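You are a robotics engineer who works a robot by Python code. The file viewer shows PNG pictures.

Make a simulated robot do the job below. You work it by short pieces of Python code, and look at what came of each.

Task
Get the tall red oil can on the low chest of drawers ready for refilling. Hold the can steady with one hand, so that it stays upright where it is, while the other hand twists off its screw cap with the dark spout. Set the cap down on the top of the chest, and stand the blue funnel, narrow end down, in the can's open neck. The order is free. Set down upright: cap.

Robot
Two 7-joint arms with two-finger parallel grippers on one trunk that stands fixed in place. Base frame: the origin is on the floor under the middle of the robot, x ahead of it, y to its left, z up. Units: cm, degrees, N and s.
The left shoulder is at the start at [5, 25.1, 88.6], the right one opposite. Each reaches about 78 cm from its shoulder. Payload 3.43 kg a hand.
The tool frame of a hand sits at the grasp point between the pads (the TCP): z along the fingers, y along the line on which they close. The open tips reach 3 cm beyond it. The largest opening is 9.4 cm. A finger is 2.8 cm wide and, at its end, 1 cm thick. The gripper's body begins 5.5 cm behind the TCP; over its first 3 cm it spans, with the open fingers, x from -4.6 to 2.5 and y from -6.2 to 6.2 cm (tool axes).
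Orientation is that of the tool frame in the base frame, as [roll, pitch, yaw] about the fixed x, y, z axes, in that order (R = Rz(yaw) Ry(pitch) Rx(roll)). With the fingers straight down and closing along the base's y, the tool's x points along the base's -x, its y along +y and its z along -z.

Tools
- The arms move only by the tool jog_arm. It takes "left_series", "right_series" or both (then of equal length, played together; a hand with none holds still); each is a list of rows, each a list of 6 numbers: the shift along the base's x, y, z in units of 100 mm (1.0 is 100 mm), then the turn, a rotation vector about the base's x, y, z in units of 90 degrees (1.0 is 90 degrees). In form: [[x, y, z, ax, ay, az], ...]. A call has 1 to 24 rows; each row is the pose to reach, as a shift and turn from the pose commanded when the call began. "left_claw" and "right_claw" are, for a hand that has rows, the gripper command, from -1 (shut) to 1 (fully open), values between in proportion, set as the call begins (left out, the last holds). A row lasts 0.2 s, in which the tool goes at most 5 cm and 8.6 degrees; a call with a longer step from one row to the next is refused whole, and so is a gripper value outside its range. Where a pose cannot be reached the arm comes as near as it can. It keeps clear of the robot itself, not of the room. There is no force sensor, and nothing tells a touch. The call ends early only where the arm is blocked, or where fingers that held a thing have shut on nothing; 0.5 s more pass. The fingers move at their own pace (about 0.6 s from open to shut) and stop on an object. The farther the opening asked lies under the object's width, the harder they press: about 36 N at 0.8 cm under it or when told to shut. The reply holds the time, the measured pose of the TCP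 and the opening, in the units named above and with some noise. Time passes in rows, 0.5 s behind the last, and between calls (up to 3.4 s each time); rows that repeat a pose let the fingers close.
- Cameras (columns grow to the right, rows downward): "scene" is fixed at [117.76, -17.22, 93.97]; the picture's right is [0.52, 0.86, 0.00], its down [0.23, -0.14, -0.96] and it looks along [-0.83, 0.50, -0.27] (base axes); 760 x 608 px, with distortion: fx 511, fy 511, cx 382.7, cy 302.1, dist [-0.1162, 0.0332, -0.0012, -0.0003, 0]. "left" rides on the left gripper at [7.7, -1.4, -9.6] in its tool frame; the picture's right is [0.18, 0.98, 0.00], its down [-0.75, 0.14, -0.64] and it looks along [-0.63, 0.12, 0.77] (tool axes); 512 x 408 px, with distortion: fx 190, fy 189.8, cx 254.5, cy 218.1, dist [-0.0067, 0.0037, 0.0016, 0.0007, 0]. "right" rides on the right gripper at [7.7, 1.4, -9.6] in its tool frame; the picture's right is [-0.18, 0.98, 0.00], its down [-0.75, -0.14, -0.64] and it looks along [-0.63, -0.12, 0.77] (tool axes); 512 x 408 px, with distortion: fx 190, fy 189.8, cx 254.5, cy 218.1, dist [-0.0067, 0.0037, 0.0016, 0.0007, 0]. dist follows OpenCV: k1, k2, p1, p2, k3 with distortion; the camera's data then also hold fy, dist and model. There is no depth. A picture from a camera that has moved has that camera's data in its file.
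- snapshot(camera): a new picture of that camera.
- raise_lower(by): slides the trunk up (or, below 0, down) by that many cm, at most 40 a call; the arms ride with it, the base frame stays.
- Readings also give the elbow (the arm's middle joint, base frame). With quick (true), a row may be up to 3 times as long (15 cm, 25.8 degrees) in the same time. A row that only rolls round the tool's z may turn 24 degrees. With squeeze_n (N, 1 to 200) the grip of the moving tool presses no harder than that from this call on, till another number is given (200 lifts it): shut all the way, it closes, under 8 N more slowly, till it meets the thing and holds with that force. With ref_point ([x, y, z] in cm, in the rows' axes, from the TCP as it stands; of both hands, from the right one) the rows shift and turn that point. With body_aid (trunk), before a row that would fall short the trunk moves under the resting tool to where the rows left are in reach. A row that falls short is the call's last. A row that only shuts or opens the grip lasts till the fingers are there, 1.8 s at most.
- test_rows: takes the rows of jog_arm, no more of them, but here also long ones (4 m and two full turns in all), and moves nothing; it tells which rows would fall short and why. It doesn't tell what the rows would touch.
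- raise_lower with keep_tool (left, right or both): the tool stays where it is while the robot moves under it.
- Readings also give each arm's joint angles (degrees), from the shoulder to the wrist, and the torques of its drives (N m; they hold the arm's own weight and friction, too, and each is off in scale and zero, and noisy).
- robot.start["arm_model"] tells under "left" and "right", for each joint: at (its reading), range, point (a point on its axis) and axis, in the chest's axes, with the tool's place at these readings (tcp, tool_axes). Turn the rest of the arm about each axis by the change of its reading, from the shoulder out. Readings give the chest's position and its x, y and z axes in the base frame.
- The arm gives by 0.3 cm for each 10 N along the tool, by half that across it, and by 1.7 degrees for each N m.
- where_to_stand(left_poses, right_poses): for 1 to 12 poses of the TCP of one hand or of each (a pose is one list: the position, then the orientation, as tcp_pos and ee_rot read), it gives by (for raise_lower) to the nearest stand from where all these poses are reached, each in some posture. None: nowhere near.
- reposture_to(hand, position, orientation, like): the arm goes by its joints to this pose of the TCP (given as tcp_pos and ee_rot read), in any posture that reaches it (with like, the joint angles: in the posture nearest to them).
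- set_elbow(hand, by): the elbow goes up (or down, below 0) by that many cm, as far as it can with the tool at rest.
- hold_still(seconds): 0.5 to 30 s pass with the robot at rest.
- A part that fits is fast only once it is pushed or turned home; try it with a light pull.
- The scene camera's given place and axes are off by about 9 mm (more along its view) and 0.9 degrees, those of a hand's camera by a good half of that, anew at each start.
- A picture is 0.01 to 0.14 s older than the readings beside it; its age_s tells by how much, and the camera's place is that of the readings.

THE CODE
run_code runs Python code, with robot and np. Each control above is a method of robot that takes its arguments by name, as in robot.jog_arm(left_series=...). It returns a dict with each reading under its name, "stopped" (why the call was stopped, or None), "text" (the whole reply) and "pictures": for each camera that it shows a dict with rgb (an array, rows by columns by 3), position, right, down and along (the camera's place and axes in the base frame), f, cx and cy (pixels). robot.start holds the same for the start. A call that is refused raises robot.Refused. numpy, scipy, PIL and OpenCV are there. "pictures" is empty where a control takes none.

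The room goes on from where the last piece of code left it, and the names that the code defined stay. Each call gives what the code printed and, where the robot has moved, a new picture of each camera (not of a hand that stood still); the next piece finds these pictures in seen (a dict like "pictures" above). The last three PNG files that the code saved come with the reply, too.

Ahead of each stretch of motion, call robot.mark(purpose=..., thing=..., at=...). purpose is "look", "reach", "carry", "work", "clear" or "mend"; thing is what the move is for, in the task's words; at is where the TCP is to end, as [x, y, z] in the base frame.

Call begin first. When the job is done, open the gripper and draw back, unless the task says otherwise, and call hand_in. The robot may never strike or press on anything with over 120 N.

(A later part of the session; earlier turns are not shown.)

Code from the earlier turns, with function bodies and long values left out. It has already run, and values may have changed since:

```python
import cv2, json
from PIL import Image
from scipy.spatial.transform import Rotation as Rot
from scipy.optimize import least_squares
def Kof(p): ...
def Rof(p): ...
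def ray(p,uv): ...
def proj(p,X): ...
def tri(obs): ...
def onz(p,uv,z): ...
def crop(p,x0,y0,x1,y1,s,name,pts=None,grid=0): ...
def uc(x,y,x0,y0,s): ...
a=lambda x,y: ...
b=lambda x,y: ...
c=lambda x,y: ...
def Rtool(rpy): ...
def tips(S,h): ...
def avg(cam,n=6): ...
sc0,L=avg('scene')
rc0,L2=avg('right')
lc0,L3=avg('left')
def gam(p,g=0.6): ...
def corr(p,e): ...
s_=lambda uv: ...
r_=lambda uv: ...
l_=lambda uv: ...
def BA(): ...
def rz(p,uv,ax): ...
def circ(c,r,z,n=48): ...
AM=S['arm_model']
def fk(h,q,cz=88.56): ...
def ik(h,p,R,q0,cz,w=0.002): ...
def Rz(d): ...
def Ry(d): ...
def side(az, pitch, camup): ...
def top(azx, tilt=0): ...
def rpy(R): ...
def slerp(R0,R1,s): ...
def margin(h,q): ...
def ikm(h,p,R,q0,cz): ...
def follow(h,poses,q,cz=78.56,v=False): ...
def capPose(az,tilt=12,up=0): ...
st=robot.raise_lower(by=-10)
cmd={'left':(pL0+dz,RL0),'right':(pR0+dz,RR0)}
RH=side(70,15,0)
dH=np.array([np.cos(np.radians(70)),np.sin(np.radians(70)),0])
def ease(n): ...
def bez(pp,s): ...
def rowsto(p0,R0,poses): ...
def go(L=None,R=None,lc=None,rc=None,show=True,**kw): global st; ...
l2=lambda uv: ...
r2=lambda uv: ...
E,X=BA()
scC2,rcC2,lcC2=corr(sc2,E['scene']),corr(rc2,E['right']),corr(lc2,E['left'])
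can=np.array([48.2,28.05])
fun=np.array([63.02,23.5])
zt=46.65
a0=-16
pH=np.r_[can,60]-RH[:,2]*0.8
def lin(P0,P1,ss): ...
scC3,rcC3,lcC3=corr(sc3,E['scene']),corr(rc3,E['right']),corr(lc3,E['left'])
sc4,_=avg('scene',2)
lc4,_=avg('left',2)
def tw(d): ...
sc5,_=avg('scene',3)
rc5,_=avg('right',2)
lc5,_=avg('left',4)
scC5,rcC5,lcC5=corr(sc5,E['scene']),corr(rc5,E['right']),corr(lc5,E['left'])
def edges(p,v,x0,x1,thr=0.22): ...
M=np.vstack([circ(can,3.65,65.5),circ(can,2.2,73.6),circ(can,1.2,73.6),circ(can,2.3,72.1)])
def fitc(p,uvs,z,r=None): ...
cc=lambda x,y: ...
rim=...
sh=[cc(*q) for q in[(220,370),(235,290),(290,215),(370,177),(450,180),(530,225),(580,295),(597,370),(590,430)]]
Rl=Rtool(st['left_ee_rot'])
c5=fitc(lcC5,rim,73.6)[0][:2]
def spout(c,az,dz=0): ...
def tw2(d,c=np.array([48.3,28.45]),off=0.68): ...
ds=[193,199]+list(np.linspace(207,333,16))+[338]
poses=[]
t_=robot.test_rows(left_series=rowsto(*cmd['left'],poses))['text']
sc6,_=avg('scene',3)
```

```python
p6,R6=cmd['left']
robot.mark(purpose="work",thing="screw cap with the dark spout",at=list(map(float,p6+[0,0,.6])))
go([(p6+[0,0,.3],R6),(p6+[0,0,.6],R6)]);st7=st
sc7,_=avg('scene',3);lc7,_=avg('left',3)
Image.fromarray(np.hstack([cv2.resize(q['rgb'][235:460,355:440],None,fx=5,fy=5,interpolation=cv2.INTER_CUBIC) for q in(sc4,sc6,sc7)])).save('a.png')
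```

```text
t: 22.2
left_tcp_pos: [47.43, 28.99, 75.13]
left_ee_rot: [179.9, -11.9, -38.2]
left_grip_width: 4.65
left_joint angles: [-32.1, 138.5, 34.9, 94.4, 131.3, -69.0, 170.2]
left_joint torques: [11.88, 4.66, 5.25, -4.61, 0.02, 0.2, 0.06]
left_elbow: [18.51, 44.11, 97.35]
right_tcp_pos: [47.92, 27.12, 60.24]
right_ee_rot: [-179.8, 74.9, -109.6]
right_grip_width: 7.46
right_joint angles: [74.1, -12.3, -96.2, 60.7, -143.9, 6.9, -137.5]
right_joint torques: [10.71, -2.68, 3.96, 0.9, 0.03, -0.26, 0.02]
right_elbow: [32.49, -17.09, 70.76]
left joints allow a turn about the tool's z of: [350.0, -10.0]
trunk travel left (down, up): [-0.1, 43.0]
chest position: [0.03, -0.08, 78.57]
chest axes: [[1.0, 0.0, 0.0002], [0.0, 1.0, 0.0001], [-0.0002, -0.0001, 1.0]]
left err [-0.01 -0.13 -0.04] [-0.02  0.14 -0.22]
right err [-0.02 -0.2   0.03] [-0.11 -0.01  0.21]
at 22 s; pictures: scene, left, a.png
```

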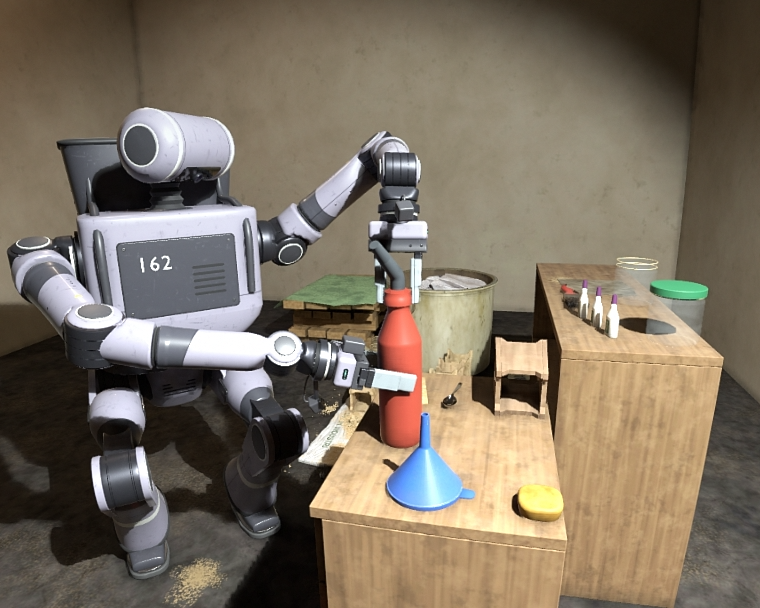

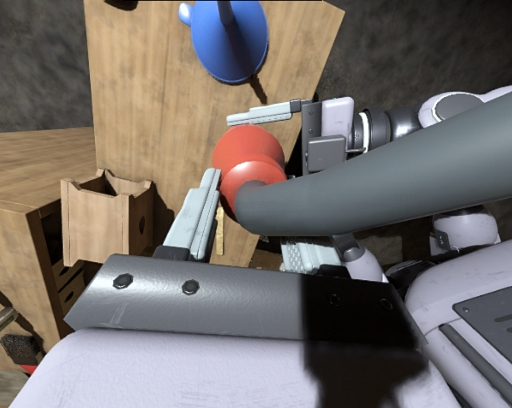

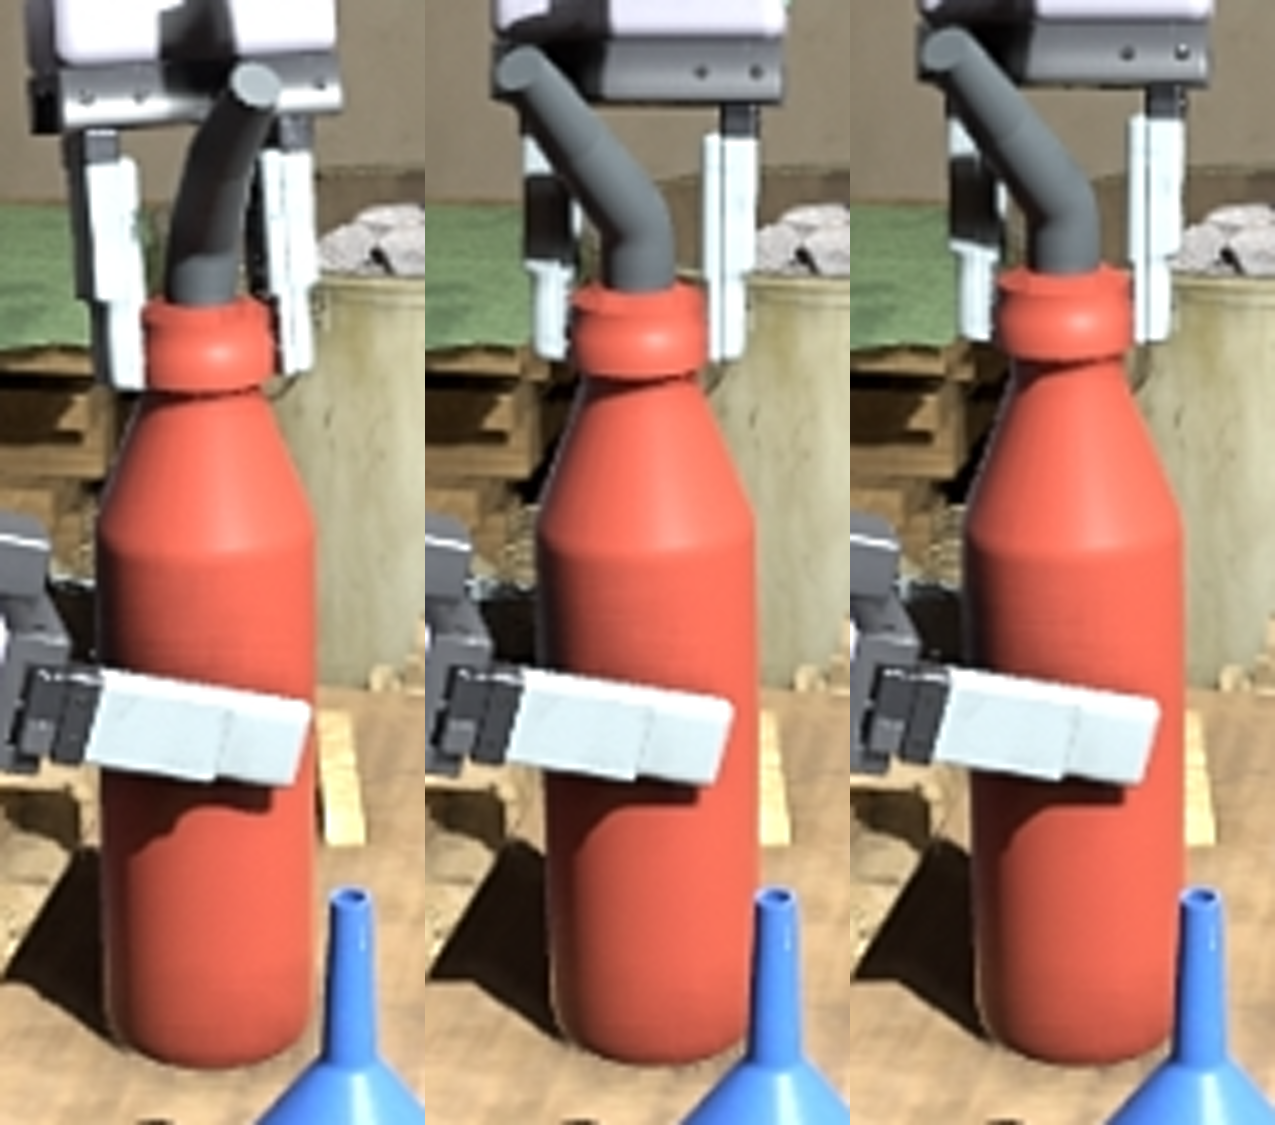

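```python
p7,R7=cmd['left']
robot.mark(purpose="carry",thing="screw cap with the dark spout",at=[59.,40.,50.])
go([(p7+[0,0,z],Rz(-r)@R7) for z,r in((.6,0),(1.8,1),(3.4,5),(4.6,11))]);st8=st
sc8,_=avg('scene',5);lc8,_=avg('left',3)
scC8,lcC8=corr(sc8,E['scene']),corr(lc8,E['left'])
crop(gam(scC8,.9),365,250,435,350,10,'a.png',proj(scC8,tips(st,'left')),10)
crop(gam(lcC8,.8),170,90,360,280,5,'c.png',None,10)
```

```text
t: 23.4
left_tcp_pos: [47.38, 29.06, 79.8]
left_ee_rot: [179.9, -11.9, -49.1]
left_grip_width: 4.65
left_joint angles: [-31.4, 139.0, 39.4, 87.8, 134.8, -77.9, 157.2]
left_joint torques: [11.97, 4.82, 5.24, -4.06, 0.11, 0.27, 0.13]
left_elbow: [18.11, 44.11, 97.68]
right_tcp_pos: [47.92, 27.13, 60.23]
right_ee_rot: [-179.8, 75.0, -109.6]
right_grip_width: 7.46
right_joint angles: [74.0, -12.3, -96.1, 60.7, -144.0, 6.9, -137.6]
right_joint torques: [10.75, -2.33, 4.04, 0.84, -0.13, -0.34, 0.01]
right_elbow: [32.49, -17.09, 70.76]
left joints allow a turn about the tool's z of: [340.0, -20.0]
trunk travel left (down, up): [-0.1, 43.0]
chest position: [0.03, -0.08, 78.57]
chest axes: [[1.0, 0.0, 0.0001], [0.0, 1.0, 0.0], [-0.0001, 0.0, 1.0]]
left err [-0.06 -0.06  0.03] [ 0.01  0.14 -0.12]
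right err [-0.02 -0.19  0.02] [-0.02 -0.05  0.21]
at 23 s; pictures: scene, left, a.png, c.png
```

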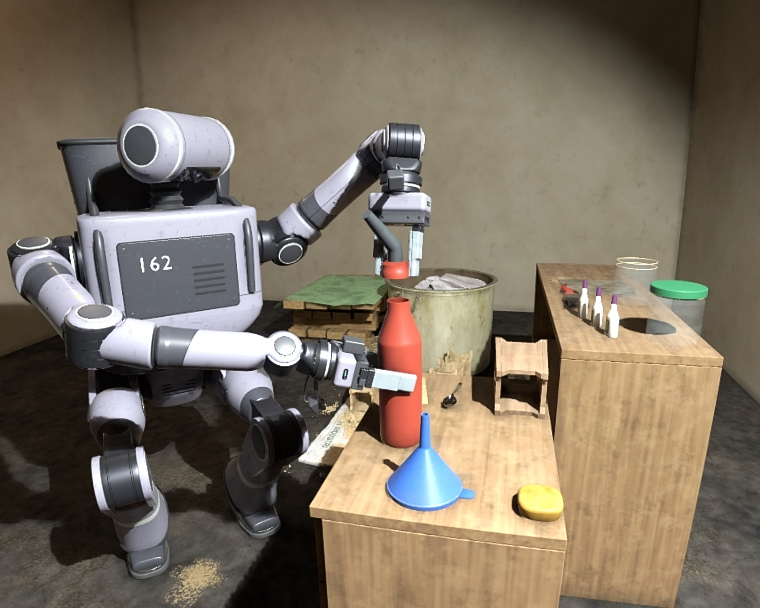

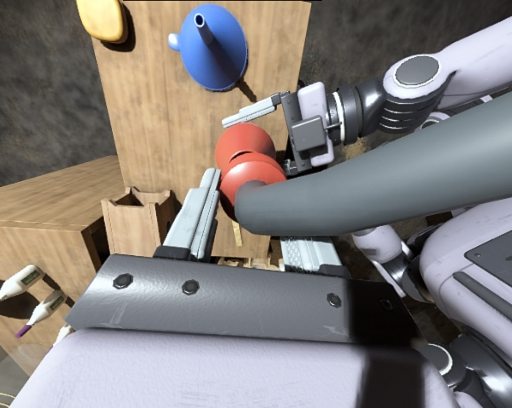

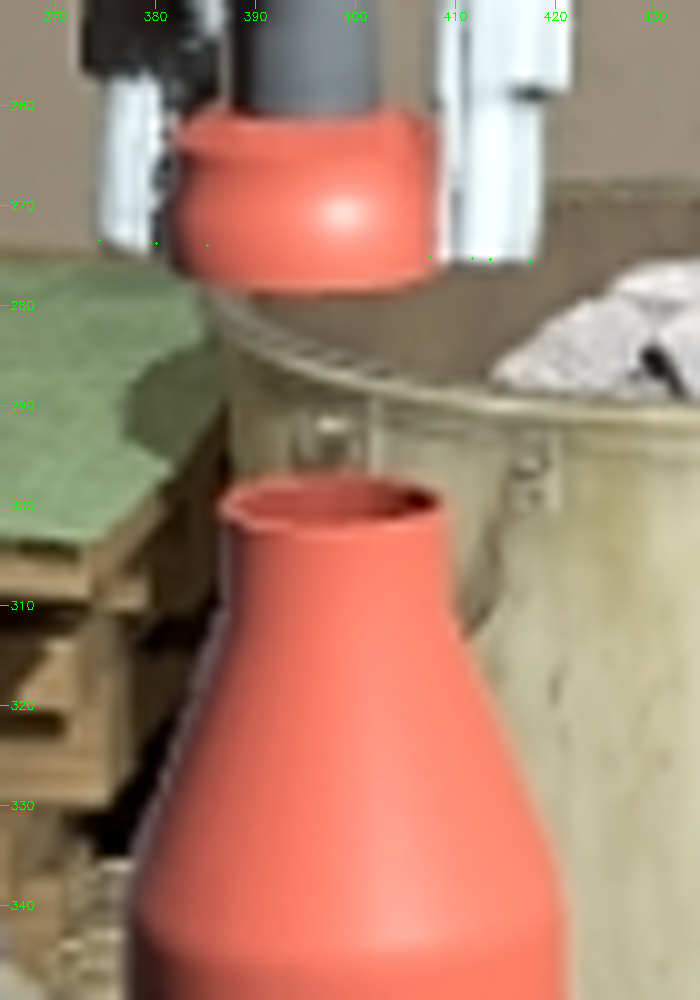

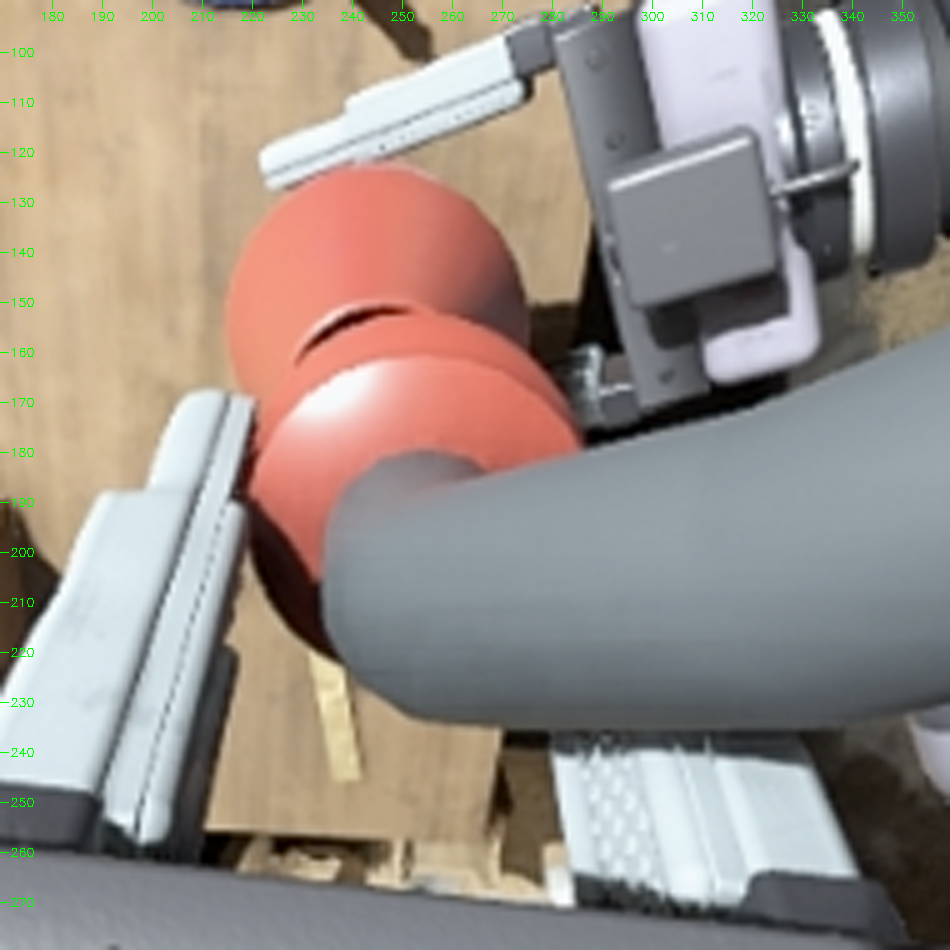

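```python
print('cap bottom',rz(scC8,(395,275.9),np.array([48.3,28.3])),'neck',rz(scC8,(397.8,299.8),np.array([48.3,28.5])))
capxy=np.array([58,38.5]);azd=-70
Rd=top(azd,12);u=np.array([np.cos(np.radians(azd)),np.sin(np.radians(azd)),0])
pd_=np.r_[capxy,0]-u*.68-Rd[:,2]*2;pd_[2]=49.87
p8,R8=cmd['left']
ss=np.array([.04,.1,.17,.25,.33,.41,.49,.57,.65,.73,.80,.87,.92,.96,.985,1])
pend=pd_+[0,0,.5]
PL=[(bez([p8,np.r_[pd_[:2],83],np.r_[pd_[:2],74],pend],s),slerp(R8,Rd,min(1,s*1.4))) for s in ss]+[(pd_+[0,0,.2],Rd),(pd_,Rd)]
pRr=np.array([41,-12,65.]);RRr=side(62,15,0)
PR=[cmd['right']]*5+[(bez([pH,pH-dH*18+[0,0,1],pRr],s),slerp(RH,RRr,max(0,(s-.3)/.7))) for s in ease(13)]
t_=robot.test_rows(left_series=rowsto(*cmd['left'],PL),right_series=rowsto(*cmd['right'],PR))['text'];print(t_)
assert 'every row' in t_
robot.mark(purpose="carry",thing="screw cap with the dark spout",at=list(map(float,pd_)))
go(PL,PR,rc=1);st9=st
sc9,_=avg('scene',5);rc9,_=avg('right',3);lc9,_=avg('left',3)
scC9=corr(sc9,E['scene'])
crop(gam(scC9,.9),430,360,540,470,9,'a.png',proj(scC9,np.vstack([tips(st,'left'),circ(capxy,2.2,zt)])),10)
```

```text
cap bottom (np.float64(-0.22), np.float64(76.77)) neck (np.float64(0.04), np.float64(72.68))
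left hand would fall short: row 13, 14, 15, 16, 17, 18 (row 13: joint 1, 2 at its end (1 is at the shoulder); short by 3.1 cm and 0.0 degrees; another posture of the arm reaches the last pose; with body_aid the robot looks for a place from which the rows are in reach)
Traceback (most recent call last):
  File "code24", line 13, in <module>
    assert 'every row' in t_
           ^^^^^^^^^^^^^^^^^
AssertionError
at 23 s; pictures: scene
```

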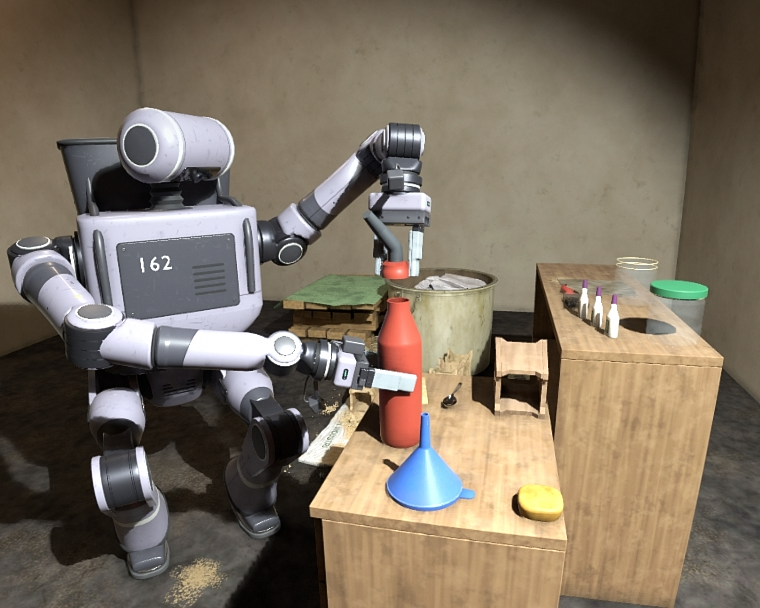

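```python
q8=np.array(st['left_joint angles'])
def flip(q,wr=True):
    q=q.copy();q[0]+=180;q[1]=180-q[1];q[2]-=180
    if wr:q[4]-=180;q[5]*=-1;q[6]-=180
    return q
def segd(P_,A,B):
    t=np.clip((P_-A)@(B-A)/max(1e-9,(B-A)@(B-A)),0,1);return np.linalg.norm(P_-A-t*(B-A))
def jpath(qa,qb,v=False):
    A=fk('left',qa,78.57)[0];B=fk('left',qb,78.57)[0];dev=0;zmin=999;L=0;pr=A
    for s in np.linspace(0,1,13):
        P_,R_,pp=fk('left',qa*(1-s)+qb*s,78.57);dev=max(dev,segd(P_,A,B));zmin=min(zmin,P_[2]);L+=np.linalg.norm(P_-pr);pr=P_
        if v:print(round(s,2),P_.round(0),'z',R_[:,2].round(1),'elbow',pp[3].round(0),'wrist',pp[5].round(0))
    return round(dev,1),round(zmin-min(A[2],B[2]),1),round(L)
for ps in([47.4,29.1,79.8],[47,36,84],[44,40,82]):
    qa,_=follow('left',lin((p8,R8),(np.array(ps),Rd if ps[1]>30 else R8),[.33,.66,1]),q8,78.57)
    for pe in([57,40,80],[52,42,82],[57,41,72]):
        for wr in(True,False):
            for q0 in(flip(qa,wr),flip(qa,wr)+[-35,0,30,0,-30,0,0]):
                qb,e=ik('left',np.array(pe),Rd,q0,78.57)
                print(ps,pe,wr,qb.round(0),round(e,2),jpath(qa,qb))
```

```text
[47.4, 29.1, 79.8] [57, 40, 80] True [ 122.   31. -130.   30.  -45.   99.  -74.] 0.0 (np.float64(40.8), np.float64(-7.4), 117)
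[47.4, 29.1, 79.8] [57, 40, 80] True [ 114.   33. -100.   30.  -71.  105.  -70.] 0.0 (np.float64(41.9), np.float64(-4.4), 112)
[47.4, 29.1, 79.8] [57, 40, 80] False [ 122.   31. -130.   30.  135.  -99.  106.] 0.0 (np.float64(30.0), np.float64(-20.8), 87)
[47.4, 29.1, 79.8] [57, 40, 80] False [ 114.   33. -100.   30.  109. -105.  110.] 0.0 (np.float64(30.4), np.float64(-17.6), 85)
[47.4, 29.1, 79.8] [52, 42, 82] True [ 134.   42. -133.   50.  -48.   98.  -68.] 0.0 (np.float64(33.9), np.float64(-1.8), 105)
[47.4, 29.1, 79.8] [52, 42, 82] True [ 120.   46. -100.   50.  -70.  107.  -63.] 0.0 (np.float64(35.1), np.float64(-0.5), 97)
[47.4, 29.1, 79.8] [52, 42, 82] False [ 134.   42. -133.   50.  132.  -98.  112.] 0.0 (np.float64(23.7), np.float64(-14.9), 75)
[47.4, 29.1, 79.8] [52, 42, 82] False [ 120.   46. -100.   50.  110. -107.  117.] 0.0 (np.float64(24.0), np.float64(-11.8), 72)
[47.4, 29.1, 79.8] [57, 41, 72] True [ 119.   38. -132.   45.  -47.   87.  -72.] 0.0 (np.float64(38.3), np.float64(-3.9), 109)
[47.4, 29.1, 79.8] [57, 41, 72] True [ 108.   42. -101.   45.  -70.   95.  -67.] 0.0 (np.float64(40.6), np.float64(-2.4), 103)
[47.4, 29.1, 79.8] [57, 41, 72] False [ 119.   38. -132.   45.  133.  -87.  108.] 0.0 (np.float64(25.8), np.float64(-14.1), 80)
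[47.4, 29.1, 79.8] [57, 41, 72] False [ 108.   42. -101.   45.  110.  -95.  113.] 0.0 (np.float64(27.2), np.float64(-10.9), 77)
[47, 36, 84] [57, 40, 80] True [ 122.   30. -131.   30.  -45.   99.  -74.] 0.0 (np.float64(47.9), np.float64(-7.4), 124)
[47, 36, 84] [57, 40, 80] True [114.  33. -99.  30. -72. 106. -70.] 0.0 (np.float64(48.9), np.float64(-4.4), 118)
[47, 36, 84] [57, 40, 80] False [ 122.   30. -131.   30.  135.  -99.  106.] 0.0 (np.float64(32.3), np.float64(-21.0), 88)
[47, 36, 84] [57, 40, 80] False [ 114.   33.  -99.   30.  108. -106.  110.] 0.0 (np.float64(32.8), np.float64(-18.1), 85)
[47, 36, 84] [52, 42, 82] True [ 134.   41. -134.   50.  -47.   98.  -69.] 0.0 (np.float64(40.8), np.float64(-3.6), 112)
[47, 36, 84] [52, 42, 82] True [120.  47. -99.  50. -71. 108. -62.] 0.0 (np.float64(41.8), np.float64(-2.4), 103)
[47, 36, 84] [52, 42, 82] False [ 134.   41. -134.   50.  133.  -98.  111.] 0.0 (np.float64(26.5), np.float64(-17.1), 76)
[47, 36, 84] [52, 42, 82] False [ 120.   47.  -99.   50.  109. -108.  117.] 0.0 (np.float64(27.3), np.float64(-14.2), 72)
[47, 36, 84] [57, 41, 72] True [ 119.   38. -133.   45.  -46.   87.  -72.] 0.0 (np.float64(44.8), np.float64(-3.6), 116)
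[47, 36, 84] [57, 41, 72] True [ 107.   42. -100.   45.  -71.   96.  -66.] 0.0 (np.float64(46.6), np.float64(-2.1), 109)
[47, 36, 84] [57, 41, 72] False [ 119.   38. -133.   45.  134.  -87.  108.] 0.0 (np.float64(28.7), np.float64(-14.1), 80)
[47, 36, 84] [57, 41, 72] False [ 107.   42. -100.   45.  109.  -96.  114.] 0.0 (np.float64(30.0), np.float64(-11.1), 78)
[44, 40, 82] [57, 40, 80] True [ 122.   30. -133.   30.  -43.   99.  -75.] 0.0 (np.float64(41.8), np.float64(-8.5), 110)
[44, 40, 82] [57, 40, 80] True [ 115.   33. -102.   30.  -69.  105.  -71.] 0.0 (np.float64(42.3), np.float64(-4.2), 104)
[44, 40, 82] [57, 40, 80] False [ 122.   30. -133.   30.  137.  -99.  105.] 0.0 (np.float64(25.8), np.float64(-21.3), 76)
[44, 40, 82] [57, 40, 80] False [ 115.   33. -102.   30.  111. -105.  109.] 0.0 (np.float64(25.8), np.float64(-18.2), 73)
[44, 40, 82] [52, 42, 82] True [ 135.   41. -136.   50.  -46.   97.  -69.] 0.0 (np.float64(36.2), np.float64(-3.6), 101)
[44, 40, 82] [52, 42, 82] True [ 122.   46. -103.   50.  -68.  106.  -63.] 0.0 (np.float64(36.9), np.float64(-2.3), 93)
[44, 40, 82] [52, 42, 82] False [ 135.   41. -136.   50.  134.  -97.  111.] 0.0 (np.float64(21.9), np.float64(-17.8), 65)
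[44, 40, 82] [52, 42, 82] False [ 122.   46. -103.   50.  112. -106.  117.] 0.0 (np.float64(22.5), np.float64(-14.6), 60)
[44, 40, 82] [57, 41, 72] True [ 120.   37. -135.   45.  -44.   86.  -72.] 0.0 (np.float64(38.5), np.float64(-3.7), 103)
[44, 40, 82] [57, 41, 72] True [ 109.   42. -103.   45.  -69.   95.  -67.] 0.0 (np.float64(39.7), np.float64(-2.1), 97)
[44, 40, 82] [57, 41, 72] False [ 120.   37. -135.   45.  136.  -86.  108.] 0.0 (np.float64(23.9), np.float64(-14.4), 69)
[44, 40, 82] [57, 41, 72] False [ 109.   42. -103.   45.  111.  -95.  113.] 0.0 (np.float64(24.5), np.float64(-11.5), 65)
at 23 s; pictures: none, as the robot has not moved
```

```python
import time
m=AM['left'];PT=np.array(m['point']);AX=np.array(m['axis']);AX/=np.linalg.norm(AX,axis=1)[:,None];AT=np.array(m['at']);RG=np.array(m['range'],float)
def fkv(Q,cz=78.57):
    n=len(Q);R=np.tile(np.eye(3),(n,1,1));t=np.zeros((n,3));pp=[]
    for i in range(7):
        pp.append(R@PT[i]+t);Ri=Rot.from_rotvec(np.outer(np.radians(Q[:,i]-AT[i]),AX[i])).as_matrix()
        t=t+np.einsum('nij,nj->ni',R,PT[i]-Ri@PT[i]);R=R@Ri
    o=np.array([-.05,0,cz]);return R@np.array(m['tcp'])+t+o,R@np.array(m['tool_axes']).T,np.array(pp).transpose(1,0,2)+o
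sv=np.linspace(0,1,15)[:,None]
def cost(qb,qa):
    P_,R_,pp=fkv(qa*(1-sv)+qb*sv);A,B=P_[0],P_[-1]
    t=np.clip((P_-A)@(B-A)/max(1e-9,(B-A)@(B-A)),0,1);dev=np.linalg.norm(P_-A-np.outer(t,B-A),axis=1)
    mg=np.minimum(qb-RG[:,0],RG[:,1]-qb)
    return np.r_[3*np.maximum(0,dev-18),3*np.maximum(0,min(A[2],B[2])-3.5-P_[:,2]),3*max(0,78-B[2]),.5*np.diff(P_,axis=0).ravel(),.35*(B-[55,40,72]),.06*np.degrees(Rot.from_matrix(R_[-1]@top(-55,12).T).as_rotvec()),.3*np.maximum(0,12-mg)]
for ps,az,ti in(([47.4,29.1,79.8],-49,12),([42,33,82],-49,12),([44,34,82],-49,25),([40,38,82],-49,12),([44,38,82],-45,35)):
    qa,_=follow('left',lin((p8,R8),(np.array(ps),top(az,ti)),[.33,.66,1]),q8,78.57)
    for wr in(True,False):
        o=least_squares(cost,np.clip(flip(qa,wr),RG[:,0]+1,RG[:,1]-1),args=(qa,),bounds=(RG[:,0],RG[:,1]),max_nfev=80)
        B,Rb,pp=fk('left',o.x,78.57);print(ps,ti,wr,qa.round(0),o.x.round(0),B.round(1),rpy(Rb).round(0),round(o.cost),jpath(qa,o.x))
```

```text
[47.4, 29.1, 79.8] 12 True [-34. 137.  44.  88. 132. -80. 159.] [ -39.  126.   49.   96.   91.  -69. -161.] [53.3 37.3 77.9] [-158.  -27.  -24.] 8 (np.float64(0.8), np.float64(-0.2), 10)
[47.4, 29.1, 79.8] 12 False [-34. 137.  44.  88. 132. -80. 159.] [-49. 135.  51.  63. 127. -86. 135.] [53.8 38.6 77.9] [-178.  -14.  -55.] 4 (np.float64(0.9), np.float64(0.0), 12)
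[42, 33, 82] 12 True [-20. 129.  37.  96. 132. -85. 158.] [ -40.  125.   51.   97.   90.  -72. -161.] [52.6 37.7 77.9] [-159.  -26.  -23.] 8 (np.float64(0.6), np.float64(0.0), 12)
[42, 33, 82] 12 False [-20. 129.  37.  96. 132. -85. 158.] [-25. 135.  22.  87. 131. -57. 141.] [52.2 38.6 78.2] [-163.  -20.  -55.] 5 (np.float64(0.8), np.float64(0.0), 12)
[44, 34, 82] 25 True [-21. 121.  38.  96. 131. -77. 155.] [-11. 137.  -3. 107. -45.   9. -21.] [52.9 39.2 77.9] [-153.  -52.  -43.] 23 (np.float64(13.8), np.float64(0.0), 40)
[44, 34, 82] 25 False [-21. 121.  38.  96. 131. -77. 155.] [-45. 135.  45.  64. 130. -83. 133.] [53.4 39.3 77.9] [-178.  -14.  -55.] 4 (np.float64(0.8), np.float64(0.0), 12)
[40, 38, 82] 12 True [-15. 121.  33.  96. 128. -90. 154.] [  44.   81.  -19.  113.   81.  -62. -162.] [48.7 40.  77.9] [174. -55.  -7.] 15 (np.float64(8.0), np.float64(-0.9), 20)
[40, 38, 82] 12 False [-15. 121.  33.  96. 128. -90. 154.] [-43. 135.  41.  65. 132. -82. 132.] [52.9 39.8 77.9] [-178.  -14.  -55.] 4 (np.float64(0.8), np.float64(0.0), 14)
[44, 38, 82] 35 True [-16. 110.  36.  96. 127. -74. 154.] [  51.   79.  -26.  112.   77.  -64. -161.] [49.5 39.7 77.9] [179. -55. -11.] 14 (np.float64(7.1), np.float64(-1.0), 17)
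[44, 38, 82] 35 False [-16. 110.  36.  96. 127. -74. 154.] [ 54.  77. -26. 101.  94. -68. 147.] [50.  40.8 77.9] [-151.  -45.  -65.] 10 (np.float64(7.3), np.float64(-0.5), 18)
at 23 s; pictures: none, as the robot has not moved
```

```python
scC,rcC,lcC=corr(sc0,E['scene']),corr(rc0,E['right']),corr(lc0,E['left'])
print('counter corner',tri([(scC,(561,358)),(lcC,(305.5,186))]))
zc=tri([(scC,(561,358)),(lcC,(305.5,186))])[0][2];print(onz(scC,(723,358),zc),onz(scC,(536,264),zc))
def cost2(qb,qa):
    P_,R_,pp=fkv(qa*(1-sv)+qb*sv);A,B=P_[0],P_[-1]
    mg=np.minimum(qb-RG[:,0],RG[:,1]-qb)
    return np.r_[3*np.maximum(0,79.5-P_[:,2]),.8*np.diff(P_,axis=0).ravel(),.35*(B-[56,40,76]),.05*np.degrees(Rot.from_matrix(R_[-1]@top(20,12).T).as_rotvec()),.3*np.maximum(0,20-mg),max(0,qb[1]-72),max(0,65-qb[0])]
o=least_squares(cost2,[66,71,-35,100,85,-65,-145],args=(q8,),bounds=(RG[:,0],RG[:,1]),max_nfev=100);qb=o.x
B,Rb,pp=fk('left',qb,78.57);print(qb.round(0),B,rpy(Rb),jpath(q8,qb,True))
capxy=np.array([60.5,40.]);azd=15
Rd=top(azd,12);u=np.array([np.cos(np.radians(azd)),np.sin(np.radians(azd)),0])
pd_=np.r_[capxy,0]-u*.68-Rd[:,2]*2;pd_[2]=49.87
qd,_=follow('left',[(bez([B,np.r_[pd_[:2],70],pd_],s),slerp(Rb,Rd,min(1,s*1.4))) for s in np.linspace(.125,1,8)],qb,78.57,True)
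RF=side(36,0,1);pF=np.r_[fun,55.6]-RF[:,2]*1.6
print();qf,_=follow('left',[(bez([pd_,pd_+[0,0,35],[62,12,85],[57,17,62],pF],s),slerp(Rd,RF,np.clip((s-.15)/.7,0,1))) for s in np.linspace(.1,1,10)],qd,78.57,True)
```

```text
counter corner (array([57.03, 61.17, 58.21]), [array([ 1.8, -1. ]), array([-0.7, -1.1])])
[76.13 86.43 58.21] [-15.93 134.12  58.21]
0.0 [47. 29. 80.] z [ 0.1 -0.2 -1. ] elbow [18. 44. 98.] wrist [45. 32. 98.]
0.08 [46. 34. 82.] z [ 0.2 -0.1 -1. ] elbow [15. 46. 97.] wrist [ 42.  37. 100.]
0.17 [45. 39. 83.] z [ 0.3 -0.1 -1. ] elbow [12. 48. 96.] wrist [ 39.  41. 101.]
0.25 [43. 42. 84.] z [ 0.3 -0.1 -0.9] elbow [ 9. 50. 95.] wrist [ 36.  44. 101.]
0.33 [41. 45. 84.] z [ 0.4 -0.1 -0.9] elbow [ 7. 51. 93.] wrist [ 34.  47. 101.]
0.42 [40. 47. 83.] z [ 0.4 -0.1 -0.9] elbow [ 5. 53. 90.] wrist [ 32.  49. 100.]
0.5 [40. 48. 82.] z [ 0.5 -0.1 -0.9] elbow [ 4. 54. 87.] wrist [31. 51. 98.]
0.58 [40. 49. 81.] z [ 0.5 -0.2 -0.9] elbow [ 5. 54. 84.] wrist [30. 52. 97.]
0.67 [40. 48. 80.] z [ 0.5 -0.2 -0.8] elbow [ 5. 55. 82.] wrist [30. 52. 96.]
0.75 [41. 46. 79.] z [ 0.6 -0.2 -0.8] elbow [ 7. 55. 79.] wrist [31. 51. 95.]
0.83 [43. 44. 80.] z [ 0.6 -0.3 -0.8] elbow [ 9. 55. 78.] wrist [32. 49. 94.]
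0.92 [44. 41. 80.] z [ 0.6 -0.3 -0.7] elbow [12. 54. 76.] wrist [33. 47. 95.]
1.0 [46. 38. 82.] z [ 0.6 -0.3 -0.7] elbow [14. 53. 76.] wrist [34. 44. 95.]
[  64.   73.  -24.  107.   91.  -88. -133.] [45.62 38.09 81.83] [146.99 -31.34  26.13] (np.float64(12.0), np.float64(-0.2), 36)
[48.9 38.5 78.7] [  68.   66.  -30.  100.   84.  -92. -136.] 0.0 [18. 52. 75.]
[51.7 38.8 75.4] [  70.   60.  -35.   94.   78.  -95. -140.] 0.0 [20. 50. 75.]
[54.  39.1 71.8] [  71.   56.  -41.   87.   73.  -96. -143.] 0.0 [22. 49. 74.]
[56.  39.3 67.9] [  71.   51.  -45.   79.   68.  -96. -146.] 0.0 [24. 47. 74.]
[57.5 39.5 63.8] [  71.   46.  -50.   72.   64.  -96. -149.] 0.0 [26. 46. 73.]
[58.6 39.6 59.4] [  70.   42.  -53.   65.   60.  -93. -151.] 0.0 [27. 44. 72.]
[59.2 39.7 54.8] [  66.   41.  -54.   61.   59.  -87. -152.] 0.0 [27. 43. 70.]
[59.4 39.7 49.9] [  63.   39.  -55.   57.   58.  -81. -154.] 0.0 [27. 42. 68.]

[59.6 38.3 61.8] [  74.   39.  -53.   62.   60.  -96. -151.] 0.0 [28. 43. 73.]
[59.8 34.9 69.9] [  82.   37.  -54.   67.   59. -102. -144.] 0.0 [30. 42. 76.]
[60.  30.5 74.5] [  85.   35.  -57.   77.   53. -103. -133.] 0.0 [30. 41. 78.]
[60.  26.2 76.1] [  86.   32.  -61.   85.   44. -102. -123.] 0.0 [31. 39. 78.]
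[59.9 22.6 75.2] [  85.   29.  -67.   91.   33. -102. -112.] 0.0 [32. 38. 77.]
[59.8 20.1 72.3] [  82.   26.  -74.   95.   19. -102. -102.] 0.0 [32. 37. 75.]
[59.7 18.9 68.2] [  77.   24.  -83.   94.    5. -102.  -92.] 0.0 [32. 35. 73.]
[59.8 19.1 63.5] [  72.   21.  -91.   89.   -9. -102.  -82.] 0.0 [32. 34. 70.]
[60.4 20.5 59. ] [  68.   20.  -95.   81.  -17. -100.  -74.] 0.0 [31. 33. 67.]
[61.7 22.6 55.6] [ 65.  20. -97.  74. -18. -94. -70.] 0.0 [31. 33. 66.]
at 23 s; pictures: none, as the robot has not moved
```

```python
robot.mark(purpose="carry",thing="screw cap with the dark spout",at=list(map(float,pd_)))
st=robot.reposture_to(hand='left',position=list(map(float,B)),orientation=list(map(float,rpy(Rb))),like=list(map(float,qb)))
print(st['text']);cmd['left']=(B.copy(),Rtool(rpy(Rb)))
print(np.array(st['left_tcp_pos'])-B,np.degrees(Rot.from_matrix(Rtool(st['left_ee_rot'])@Rb.T).as_rotvec()))
```

```text
Traceback (most recent call last):
  File "code28", line 3, in <module>
    st=robot.reposture_to(hand='left',position=list(map(float,B)),orientation=list(map(float,rpy(Rb))),like=list(map(float,qb)))
Refused: it found no way there; nothing moved
at 23 s; pictures: scene
```

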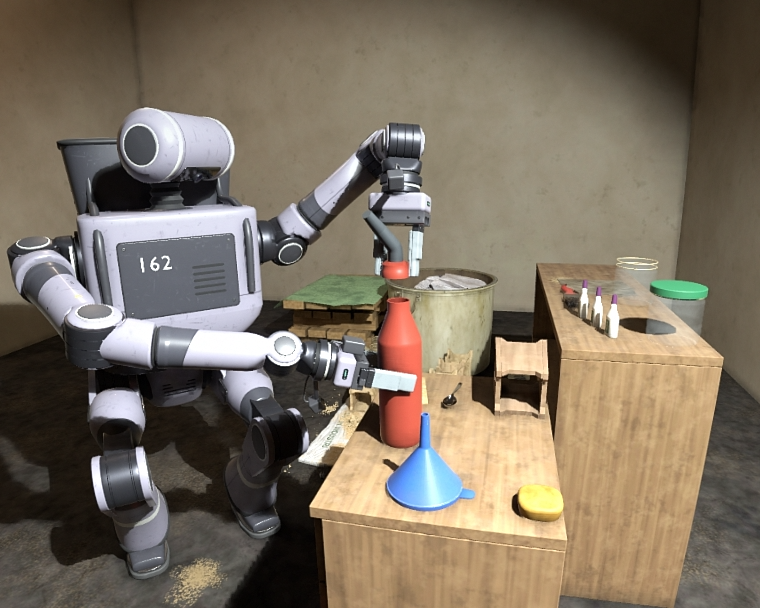

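```python
def setdown(capxy,azd):
    Rd=top(azd,12);u=np.array([np.cos(np.radians(azd)),np.sin(np.radians(azd)),0])
    p=np.r_[capxy,0]-u*.68-Rd[:,2]*2;p[2]=49.87;return p,Rd
def lean(az,l):return Ry(-l)@top(az,12)
for pm,l in(([42,42,76],30),([42,42,70],30),([46,42,72],50),([46,42,66],60),([40,40,68],45),([36,42,64],15),([44,40,72],70)):
    pdn,Rdn=setdown([58.5,39],-60)
    poses=lin((p8,R8),(np.array(pm,float),lean(-60,l)),np.linspace(1/8,1,8))+lin((np.array(pm,float),lean(-60,l)),(pdn+[0,0,8],Rdn),np.linspace(1/8,1,8))+[(pdn,Rdn)]
    q,e=follow('left',poses,q8,78.57)
    print(pm,l,q.round(0),round(e,1),robot.test_rows(left_series=rowsto(*cmd['left'],poses))['text'][:150])
```

```text
[42, 42, 76] 30 [-66. 147.  14.  67. 160. -43. 108.] 3.7 left hand would fall short: row 17 (row 17: joint 1, 2 at its end (1 is at the shoulder); short by 7.8 cm and 0.0 degrees; another posture of the arm 
[42, 42, 70] 30 [-66. 147.  14.  67. 160. -43. 108.] 3.7 every row is in reach
[46, 42, 72] 50 [-66. 147.  14.  67. 160. -43. 108.] 3.7 every row is in reach
[46, 42, 66] 60 [-66. 147.  14.  67. 160. -43. 108.] 3.7 every row is in reach
[40, 40, 68] 45 [-66. 147.  14.  67. 160. -43. 108.] 3.7 every row is in reach
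[36, 42, 64] 15 [-66. 147.  14.  67. 160. -43. 108.] 3.7 every row is in reach
[44, 40, 72] 70 [-66. 147.  14.  67. 160. -43. 108.] 3.7 every row is in reach
at 23 s; pictures: scene
```

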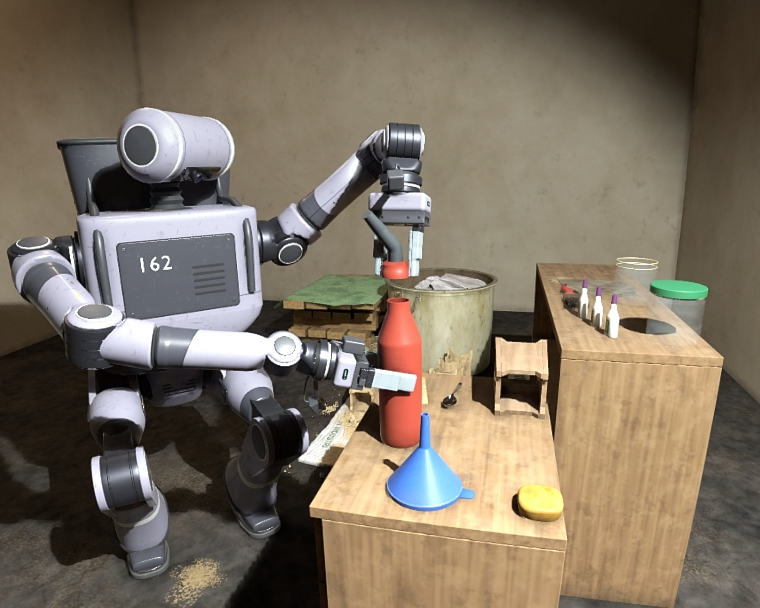

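```python
canN=np.array([48.35,28.6])
def boxpts(x,y,z,n=4):return np.array([[a_,b_,c_] for a_ in np.linspace(*x,n) for b_ in np.linspace(*y,2*n) for c_ in np.linspace(*z,n)])
def handpts(w):
    return np.vstack([boxpts((-2.7,2.7),(-6.2,6.2),(-11,-5.5)),boxpts((-4.6,-2),(-2,2),(-10,-5.5)),boxpts((5.5,10),(-3.8,1),(-13,-8.3)),
      boxpts((-1.4,1.4),(w/2,w/2+1.5),(-5.5,3)),boxpts((-1.4,1.4),(-w/2-1.5,-w/2),(-5.5,3))])
def drev(Q,c,prof):
    r=np.linalg.norm(Q[:,:2]-c,axis=1);zs=np.linspace(prof[0][0],prof[-1][0],40);rs=np.interp(zs,*zip(*prof))
    return np.hypot(np.maximum(0,r[:,None]-rs),Q[:,2:3]-zs).min(1)
def dstool(Q):
    o=np.array([51.4,48.7]);e1=np.array([.72,.69]);e2=np.array([-.69,.72]);u=(Q[:,:2]-o)@e1;v=(Q[:,:2]-o)@e2
    return np.sqrt(np.maximum(0,np.abs(u-4.8)-5.2)**2+np.maximum(0,np.abs(v-8)-8.5)**2+np.maximum(0,Q[:,2]-58)**2)
OB={'can':lambda Q:drev(Q,canN,[(46.6,3.9),(65.5,3.9),(70.8,2),(72.7,2)]),'stool':dstool,'funnel':lambda Q:drev(Q,fun,[(46.6,6),(47.6,6),(54.1,.9),(59.4,.6)]),'table':lambda Q:Q[:,2]-zt}
def clear(poses,w,extra=None,qs=None,obs=None):
    H=handpts(w) if extra is None else np.vstack([handpts(w),extra]);out={}
    for k,f in (obs or OB).items():
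        d=[]
        for i,(p,R) in enumerate(poses):
            x=min(f(p+H@R.T).min(),f(p-np.outer([12,15,19,21],R[:,2])).min()-4.6)
            if qs is not None:
                pp=fk('left',qs[i],78.57)[2];x=min(x,f(np.linspace(pp[3],pp[5],12)).min()-4.6)
            d.append(x)
        out[k]=(round(float(min(d)),1),int(np.argmin(d)))
    return out
capxy=np.array([60.5,40.3]);pd_,Rd=setdown(capxy,20)
capP=(np.vstack([spout(capxy,20-33,-24.4)+o for o in np.vstack([np.eye(3),-np.eye(3)])]+[circ(capxy,2.3,46.8,12)])-pd_)@Rd
pm=np.array([43,45,70.]);azm=-195
PA=[(bez([p8,[44,38,79],[40,44,73],pm],s),lean(-49+(azm+49)*s,35*np.sin(s*np.pi/2))) for s in np.arange(1,20)/19]
PB=[]
for i,s in enumerate(list(np.linspace(.05,.85,18))+[.91,.96,.99]):
    r=min(1,(i+1)/19);PB.append((bez([pm,[50,46,66],pd_+[0,0,17],pd_+[0,0,.2]],s),lean(azm+(-340-azm)*r,35*np.cos(r*np.pi/2))))
PB+=[(pd_+[0,0,.25],Rd),(pd_,Rd)]
def steps(h,poses):
    pr=cmd[h];a_=[];b_=[]
    for p,R in poses:a_.append(np.linalg.norm(p-pr[0]));b_.append(np.degrees(Rot.from_matrix(R@pr[1].T).magnitude()));pr=(p,R)
    return round(max(a_),2),round(max(b_),2)
print(len(PA),len(PB),steps('left',PA+PB),clear(PA+PB,4.65,capP))
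print(robot.test_rows(left_series=rowsto(*cmd['left'],PA[0::2]+PB[0::2]))['text'])
print(robot.test_rows(left_series=rowsto(*cmd['left'],PA+PB[2::5]))['text'])
```

```text
19 23 (np.float64(2.36), np.float64(8.21)) {'can': (3.3, 3), 'stool': (3.9, 30), 'funnel': (6.9, 40), 'table': (-0.0, 41)}
left hand would fall short: row 20, 21, 22 (row 20: joint 1, 2 at its end (1 is at the shoulder); short by 1.5 cm and 9.0 degrees; another posture of the arm reaches the last pose; with body_aid the robot looks for a place from which the rows are in reach)
left hand would fall short: row 24 (row 24: joint 1, 2 at its end (1 is at the shoulder); short by 5.6 cm and 10.0 degrees; another posture of the arm reaches the last pose; with body_aid the robot looks for a place from which the rows are in reach)
at 23 s; pictures: scene
```

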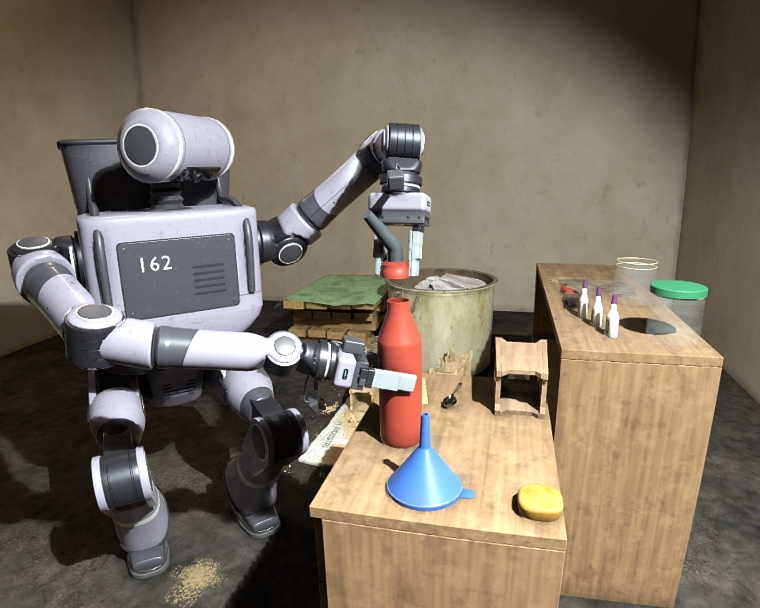

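```python
def carry(pm,l):
    pm=np.array(pm,float)
    PA=[(bez([p8,[45,37,79.5],pm+[-2,-1,3],pm],s),lean(-49+(azm+49)*s,l*np.sin(s*np.pi/2))) for s in np.arange(1,21)/20]
    PB=[]
    for i,s in enumerate(list(np.linspace(.04,.85,19))+[.91,.96,.99]):
        r=min(1,(i+1)/21);PB.append((bez([pm,pm+[7,1.5,-4],pd_+[0,0,17],pd_+[0,0,.2]],s),lean(azm+(-340-azm)*r,l*(1-r)*(1+.5*r))))
    PB+=[(pd_+[0,0,.25],Rd),(pd_,Rd)]
    return PA,PB
for pm,l in(([43,43,70],40),([43,43,70],48),([42,43,69],52),([43,43,68],55),([41,43,68],55)):
    PA,PB=carry(pm,l)
    print(pm,l,steps('left',PA+PB),clear(PA+PB,4.65,capP),np.linalg.norm(PA[-1][0]-19*PA[-1][1][:,2]-[5,54.9,78.6]).round(1))
    print('  ',robot.test_rows(left_series=rowsto(*cmd['left'],PA[1::2]+PB[1::2]))['text'][:130])
```

```text
[43, 43, 70] 40 (np.float64(2.36), np.float64(7.95)) {'can': (3.2, 4), 'stool': (4.2, 43), 'funnel': (6.9, 42), 'table': (-0.0, 43)} 32.7
   left hand would fall short: row 20, 21, 22 (row 20: joint 1, 2 at its end (1 is at the shoulder); short by 0.8 cm and 3.0 degrees;
[43, 43, 70] 48 (np.float64(2.36), np.float64(8.21)) {'can': (3.2, 4), 'stool': (4.2, 43), 'funnel': (6.9, 42), 'table': (-0.0, 43)} 30.4
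   left hand would fall short: row 20, 21, 22 (row 20: joint 1, 2 at its end (1 is at the shoulder); short by 0.7 cm and 2.0 degrees;
[42, 43, 69] 52 (np.float64(2.33), np.float64(8.36)) {'can': (3.1, 4), 'stool': (4.2, 43), 'funnel': (6.9, 42), 'table': (-0.0, 43)} 28.3
   left hand would fall short: row 20, 21, 22 (row 20: joint 1, 2 at its end (1 is at the shoulder); short by 0.7 cm and 2.0 degrees;
[43, 43, 68] 55 (np.float64(2.28), np.float64(8.48)) {'can': (2.9, 4), 'stool': (4.2, 43), 'funnel': (6.9, 42), 'table': (-0.0, 43)} 28.3
   left hand would fall short: row 20, 21, 22 (row 20: joint 1, 2 at its end (1 is at the shoulder); short by 0.6 cm and 2.0 degrees;
[41, 43, 68] 55 (np.float64(2.3), np.float64(8.48)) {'can': (3.0, 4), 'stool': (4.0, 31), 'funnel': (6.9, 42), 'table': (-0.0, 43)} 26.5
   left hand would fall short: row 20, 21, 22 (row 20: joint 1, 2 at its end (1 is at the shoulder); short by 0.6 cm and 2.0 degrees;
at 23 s; pictures: scene
```

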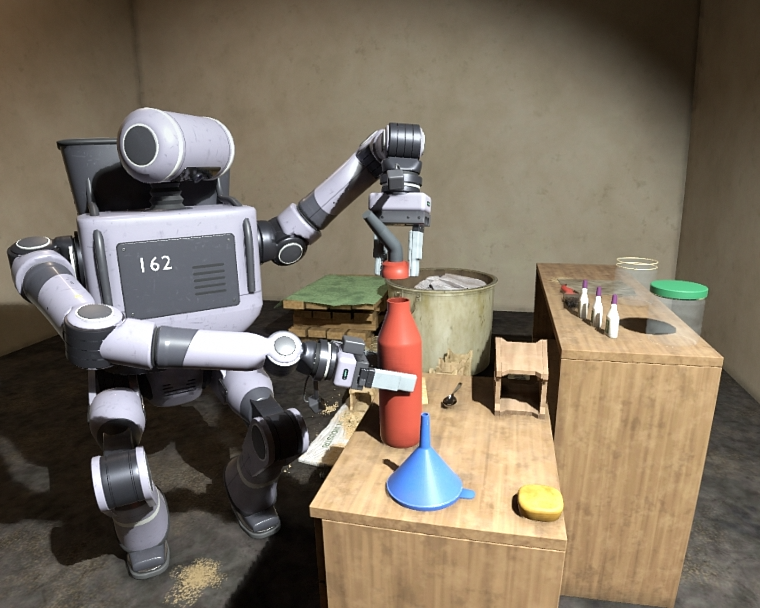

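```python
def T(poses):return robot.test_rows(left_series=rowsto(*cmd['left'],poses))['text'][:140]
for pm,l in(([42,42,70],30),([46,42,72],50),([40,40,68],45)):
  pm=np.array(pm,float)
  for azm_,aze in((-60,-60),(-195,-340),(-340,-340)):
    pdn,Rdn=setdown([58.5,39],aze)
    poses=[(p8*(1-s)+pm*s,lean(-49+(azm_+49)*s,l*s)) for s in np.linspace(1/8,1,8)]+[(pm*(1-s)+(pdn+[0,0,8])*s,lean(azm_+(aze-azm_)*s,l*(1-s))) for s in np.linspace(1/8,1,8)]
    print(pm,l,azm_,aze);print('   coarse',T(poses+[(pdn,Rdn)]));print('   fine  ',T(poses+[(pdn+[0,0,z],Rdn) for z in(6,4,2,0,-2,-4)]))
```

```text
[42. 42. 70.] 30 -60 -60
   coarse every row is in reach
   fine   every row is in reach
[42. 42. 70.] 30 -195 -340
   coarse left hand would fall short: row 17 (row 17: joint 1, 2 at its end (1 is at the shoulder); short by 4.0 cm and 0.0 degrees; another posture o
   fine   left hand would fall short: row 19, 20, 21, 22 (row 19: joint 1, 2 at its end (1 is at the shoulder); short by 2.0 cm and 0.0 degrees; anoth
[42. 42. 70.] 30 -340 -340
   coarse left hand would fall short: row 17 (row 17: joint 1, 2 at its end (1 is at the shoulder); short by 3.9 cm and 0.0 degrees; another posture o
   fine   left hand would fall short: row 19, 20, 21, 22 (row 19: joint 1, 2 at its end (1 is at the shoulder); short by 1.9 cm and 0.0 degrees; anoth
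[46. 42. 72.] 50 -60 -60
   coarse every row is in reach
   fine   every row is in reach
[46. 42. 72.] 50 -195 -340
   coarse left hand would fall short: row 17 (row 17: joint 1, 2 at its end (1 is at the shoulder); short by 3.9 cm and 0.0 degrees; another posture o
   fine   left hand would fall short: row 19, 20, 21, 22 (row 19: joint 1, 2 at its end (1 is at the shoulder); short by 2.0 cm and 0.0 degrees; anoth
[46. 42. 72.] 50 -340 -340
   coarse left hand would fall short: row 17 (row 17: joint 1, 2 at its end (1 is at the shoulder); short by 4.1 cm and 0.0 degrees; another posture o
   fine   left hand would fall short: row 19, 20, 21, 22 (row 19: joint 1, 2 at its end (1 is at the shoulder); short by 2.1 cm and 0.0 degrees; anoth
[40. 40. 68.] 45 -60 -60
   coarse every row is in reach
   fine   every row is in reach
[40. 40. 68.] 45 -195 -340
   coarse left hand would fall short: row 17 (row 17: joint 1, 2 at its end (1 is at the shoulder); short by 3.9 cm and 0.0 degrees; another posture o
   fine   left hand would fall short: row 19, 20, 21, 22 (row 19: joint 1, 2 at its end (1 is at the shoulder); short by 2.0 cm and 0.0 degrees; anoth
[40. 40. 68.] 45 -340 -340
   coarse left hand would fall short: row 17 (row 17: joint 1, 2 at its end (1 is at the shoulder); short by 3.8 cm and 0.0 degrees; another posture o
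   fine   left hand would fall short: row 19, 20, 21, 22 (row 19: joint 1, 2 at its end (1 is at the shoulder); short by 2.0 cm and 0.0 degrees; anoth
at 23 s; pictures: scene
```

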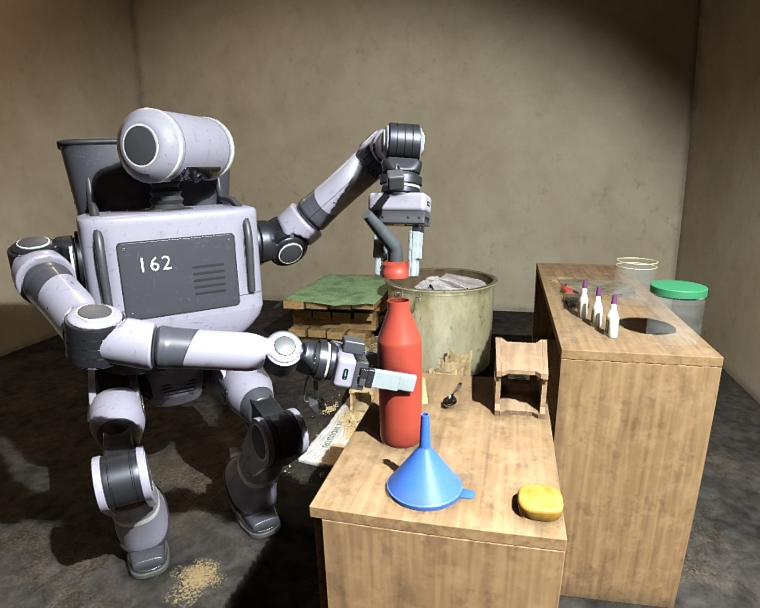

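```python
capxy=np.array([59,39.5]);pd_,Rd=setdown(capxy,-60)
def carry(pm,l):
    pm=np.array(pm,float)
    PA=[(bez([p8,[46,37,80],pm+[-1.5,-1,3],pm],s),lean(-49-11*s,l*(s+.12*np.sin(np.pi*s)))) for s in [.06,.16,.28,.4,.52,.64,.76,.88,1]]
    PB=[]
    for i,s in enumerate(list(np.linspace(.06,.84,12))+[.91,.96,.99]):
        r=min(1,(i+1)/13);PB.append((bez([pm,pm+[8,1.5,-5],pd_+[0,0,15],pd_+[0,0,.2]],s),lean(-60,l*(1-r)*(1+.5*r))))
    PB+=[(pd_+[0,0,.25],Rd),(pd_,Rd)]
    return PA,PB
for pm,l in(([43,44,71],30),([44,44,71],38),([44,44,71],45),([45,44,71],52)):
    PA,PB=carry(pm,l)
    print(pm,l,steps('left',PA+PB),clear(PA+PB,4.65,capP),np.linalg.norm(PA[-1][0]-19*PA[-1][1][:,2]-[5,54.9,78.6]).round(1))
    print('  ',T(PA+PB[:14]+PB[-1:]))
```

```text
[43, 44, 71] 30 (np.float64(2.72), np.float64(4.82)) {'can': (3.6, 2), 'stool': (3.6, 25), 'funnel': (8.2, 24), 'table': (-0.0, 25)} 29.0
   every row is in reach
[44, 44, 71] 38 (np.float64(2.69), np.float64(6.02)) {'can': (3.6, 2), 'stool': (3.6, 25), 'funnel': (8.2, 24), 'table': (-0.0, 25)} 27.7
   every row is in reach
[44, 44, 71] 45 (np.float64(2.69), np.float64(7.08)) {'can': (3.6, 2), 'stool': (3.6, 25), 'funnel': (8.2, 24), 'table': (-0.0, 25)} 25.9
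   every row is in reach
[45, 44, 71] 52 (np.float64(2.66), np.float64(8.15)) {'can': (3.6, 2), 'stool': (3.6, 25), 'funnel': (8.2, 24), 'table': (-0.0, 25)} 25.4
   every row is in reach
at 23 s; pictures: scene
```

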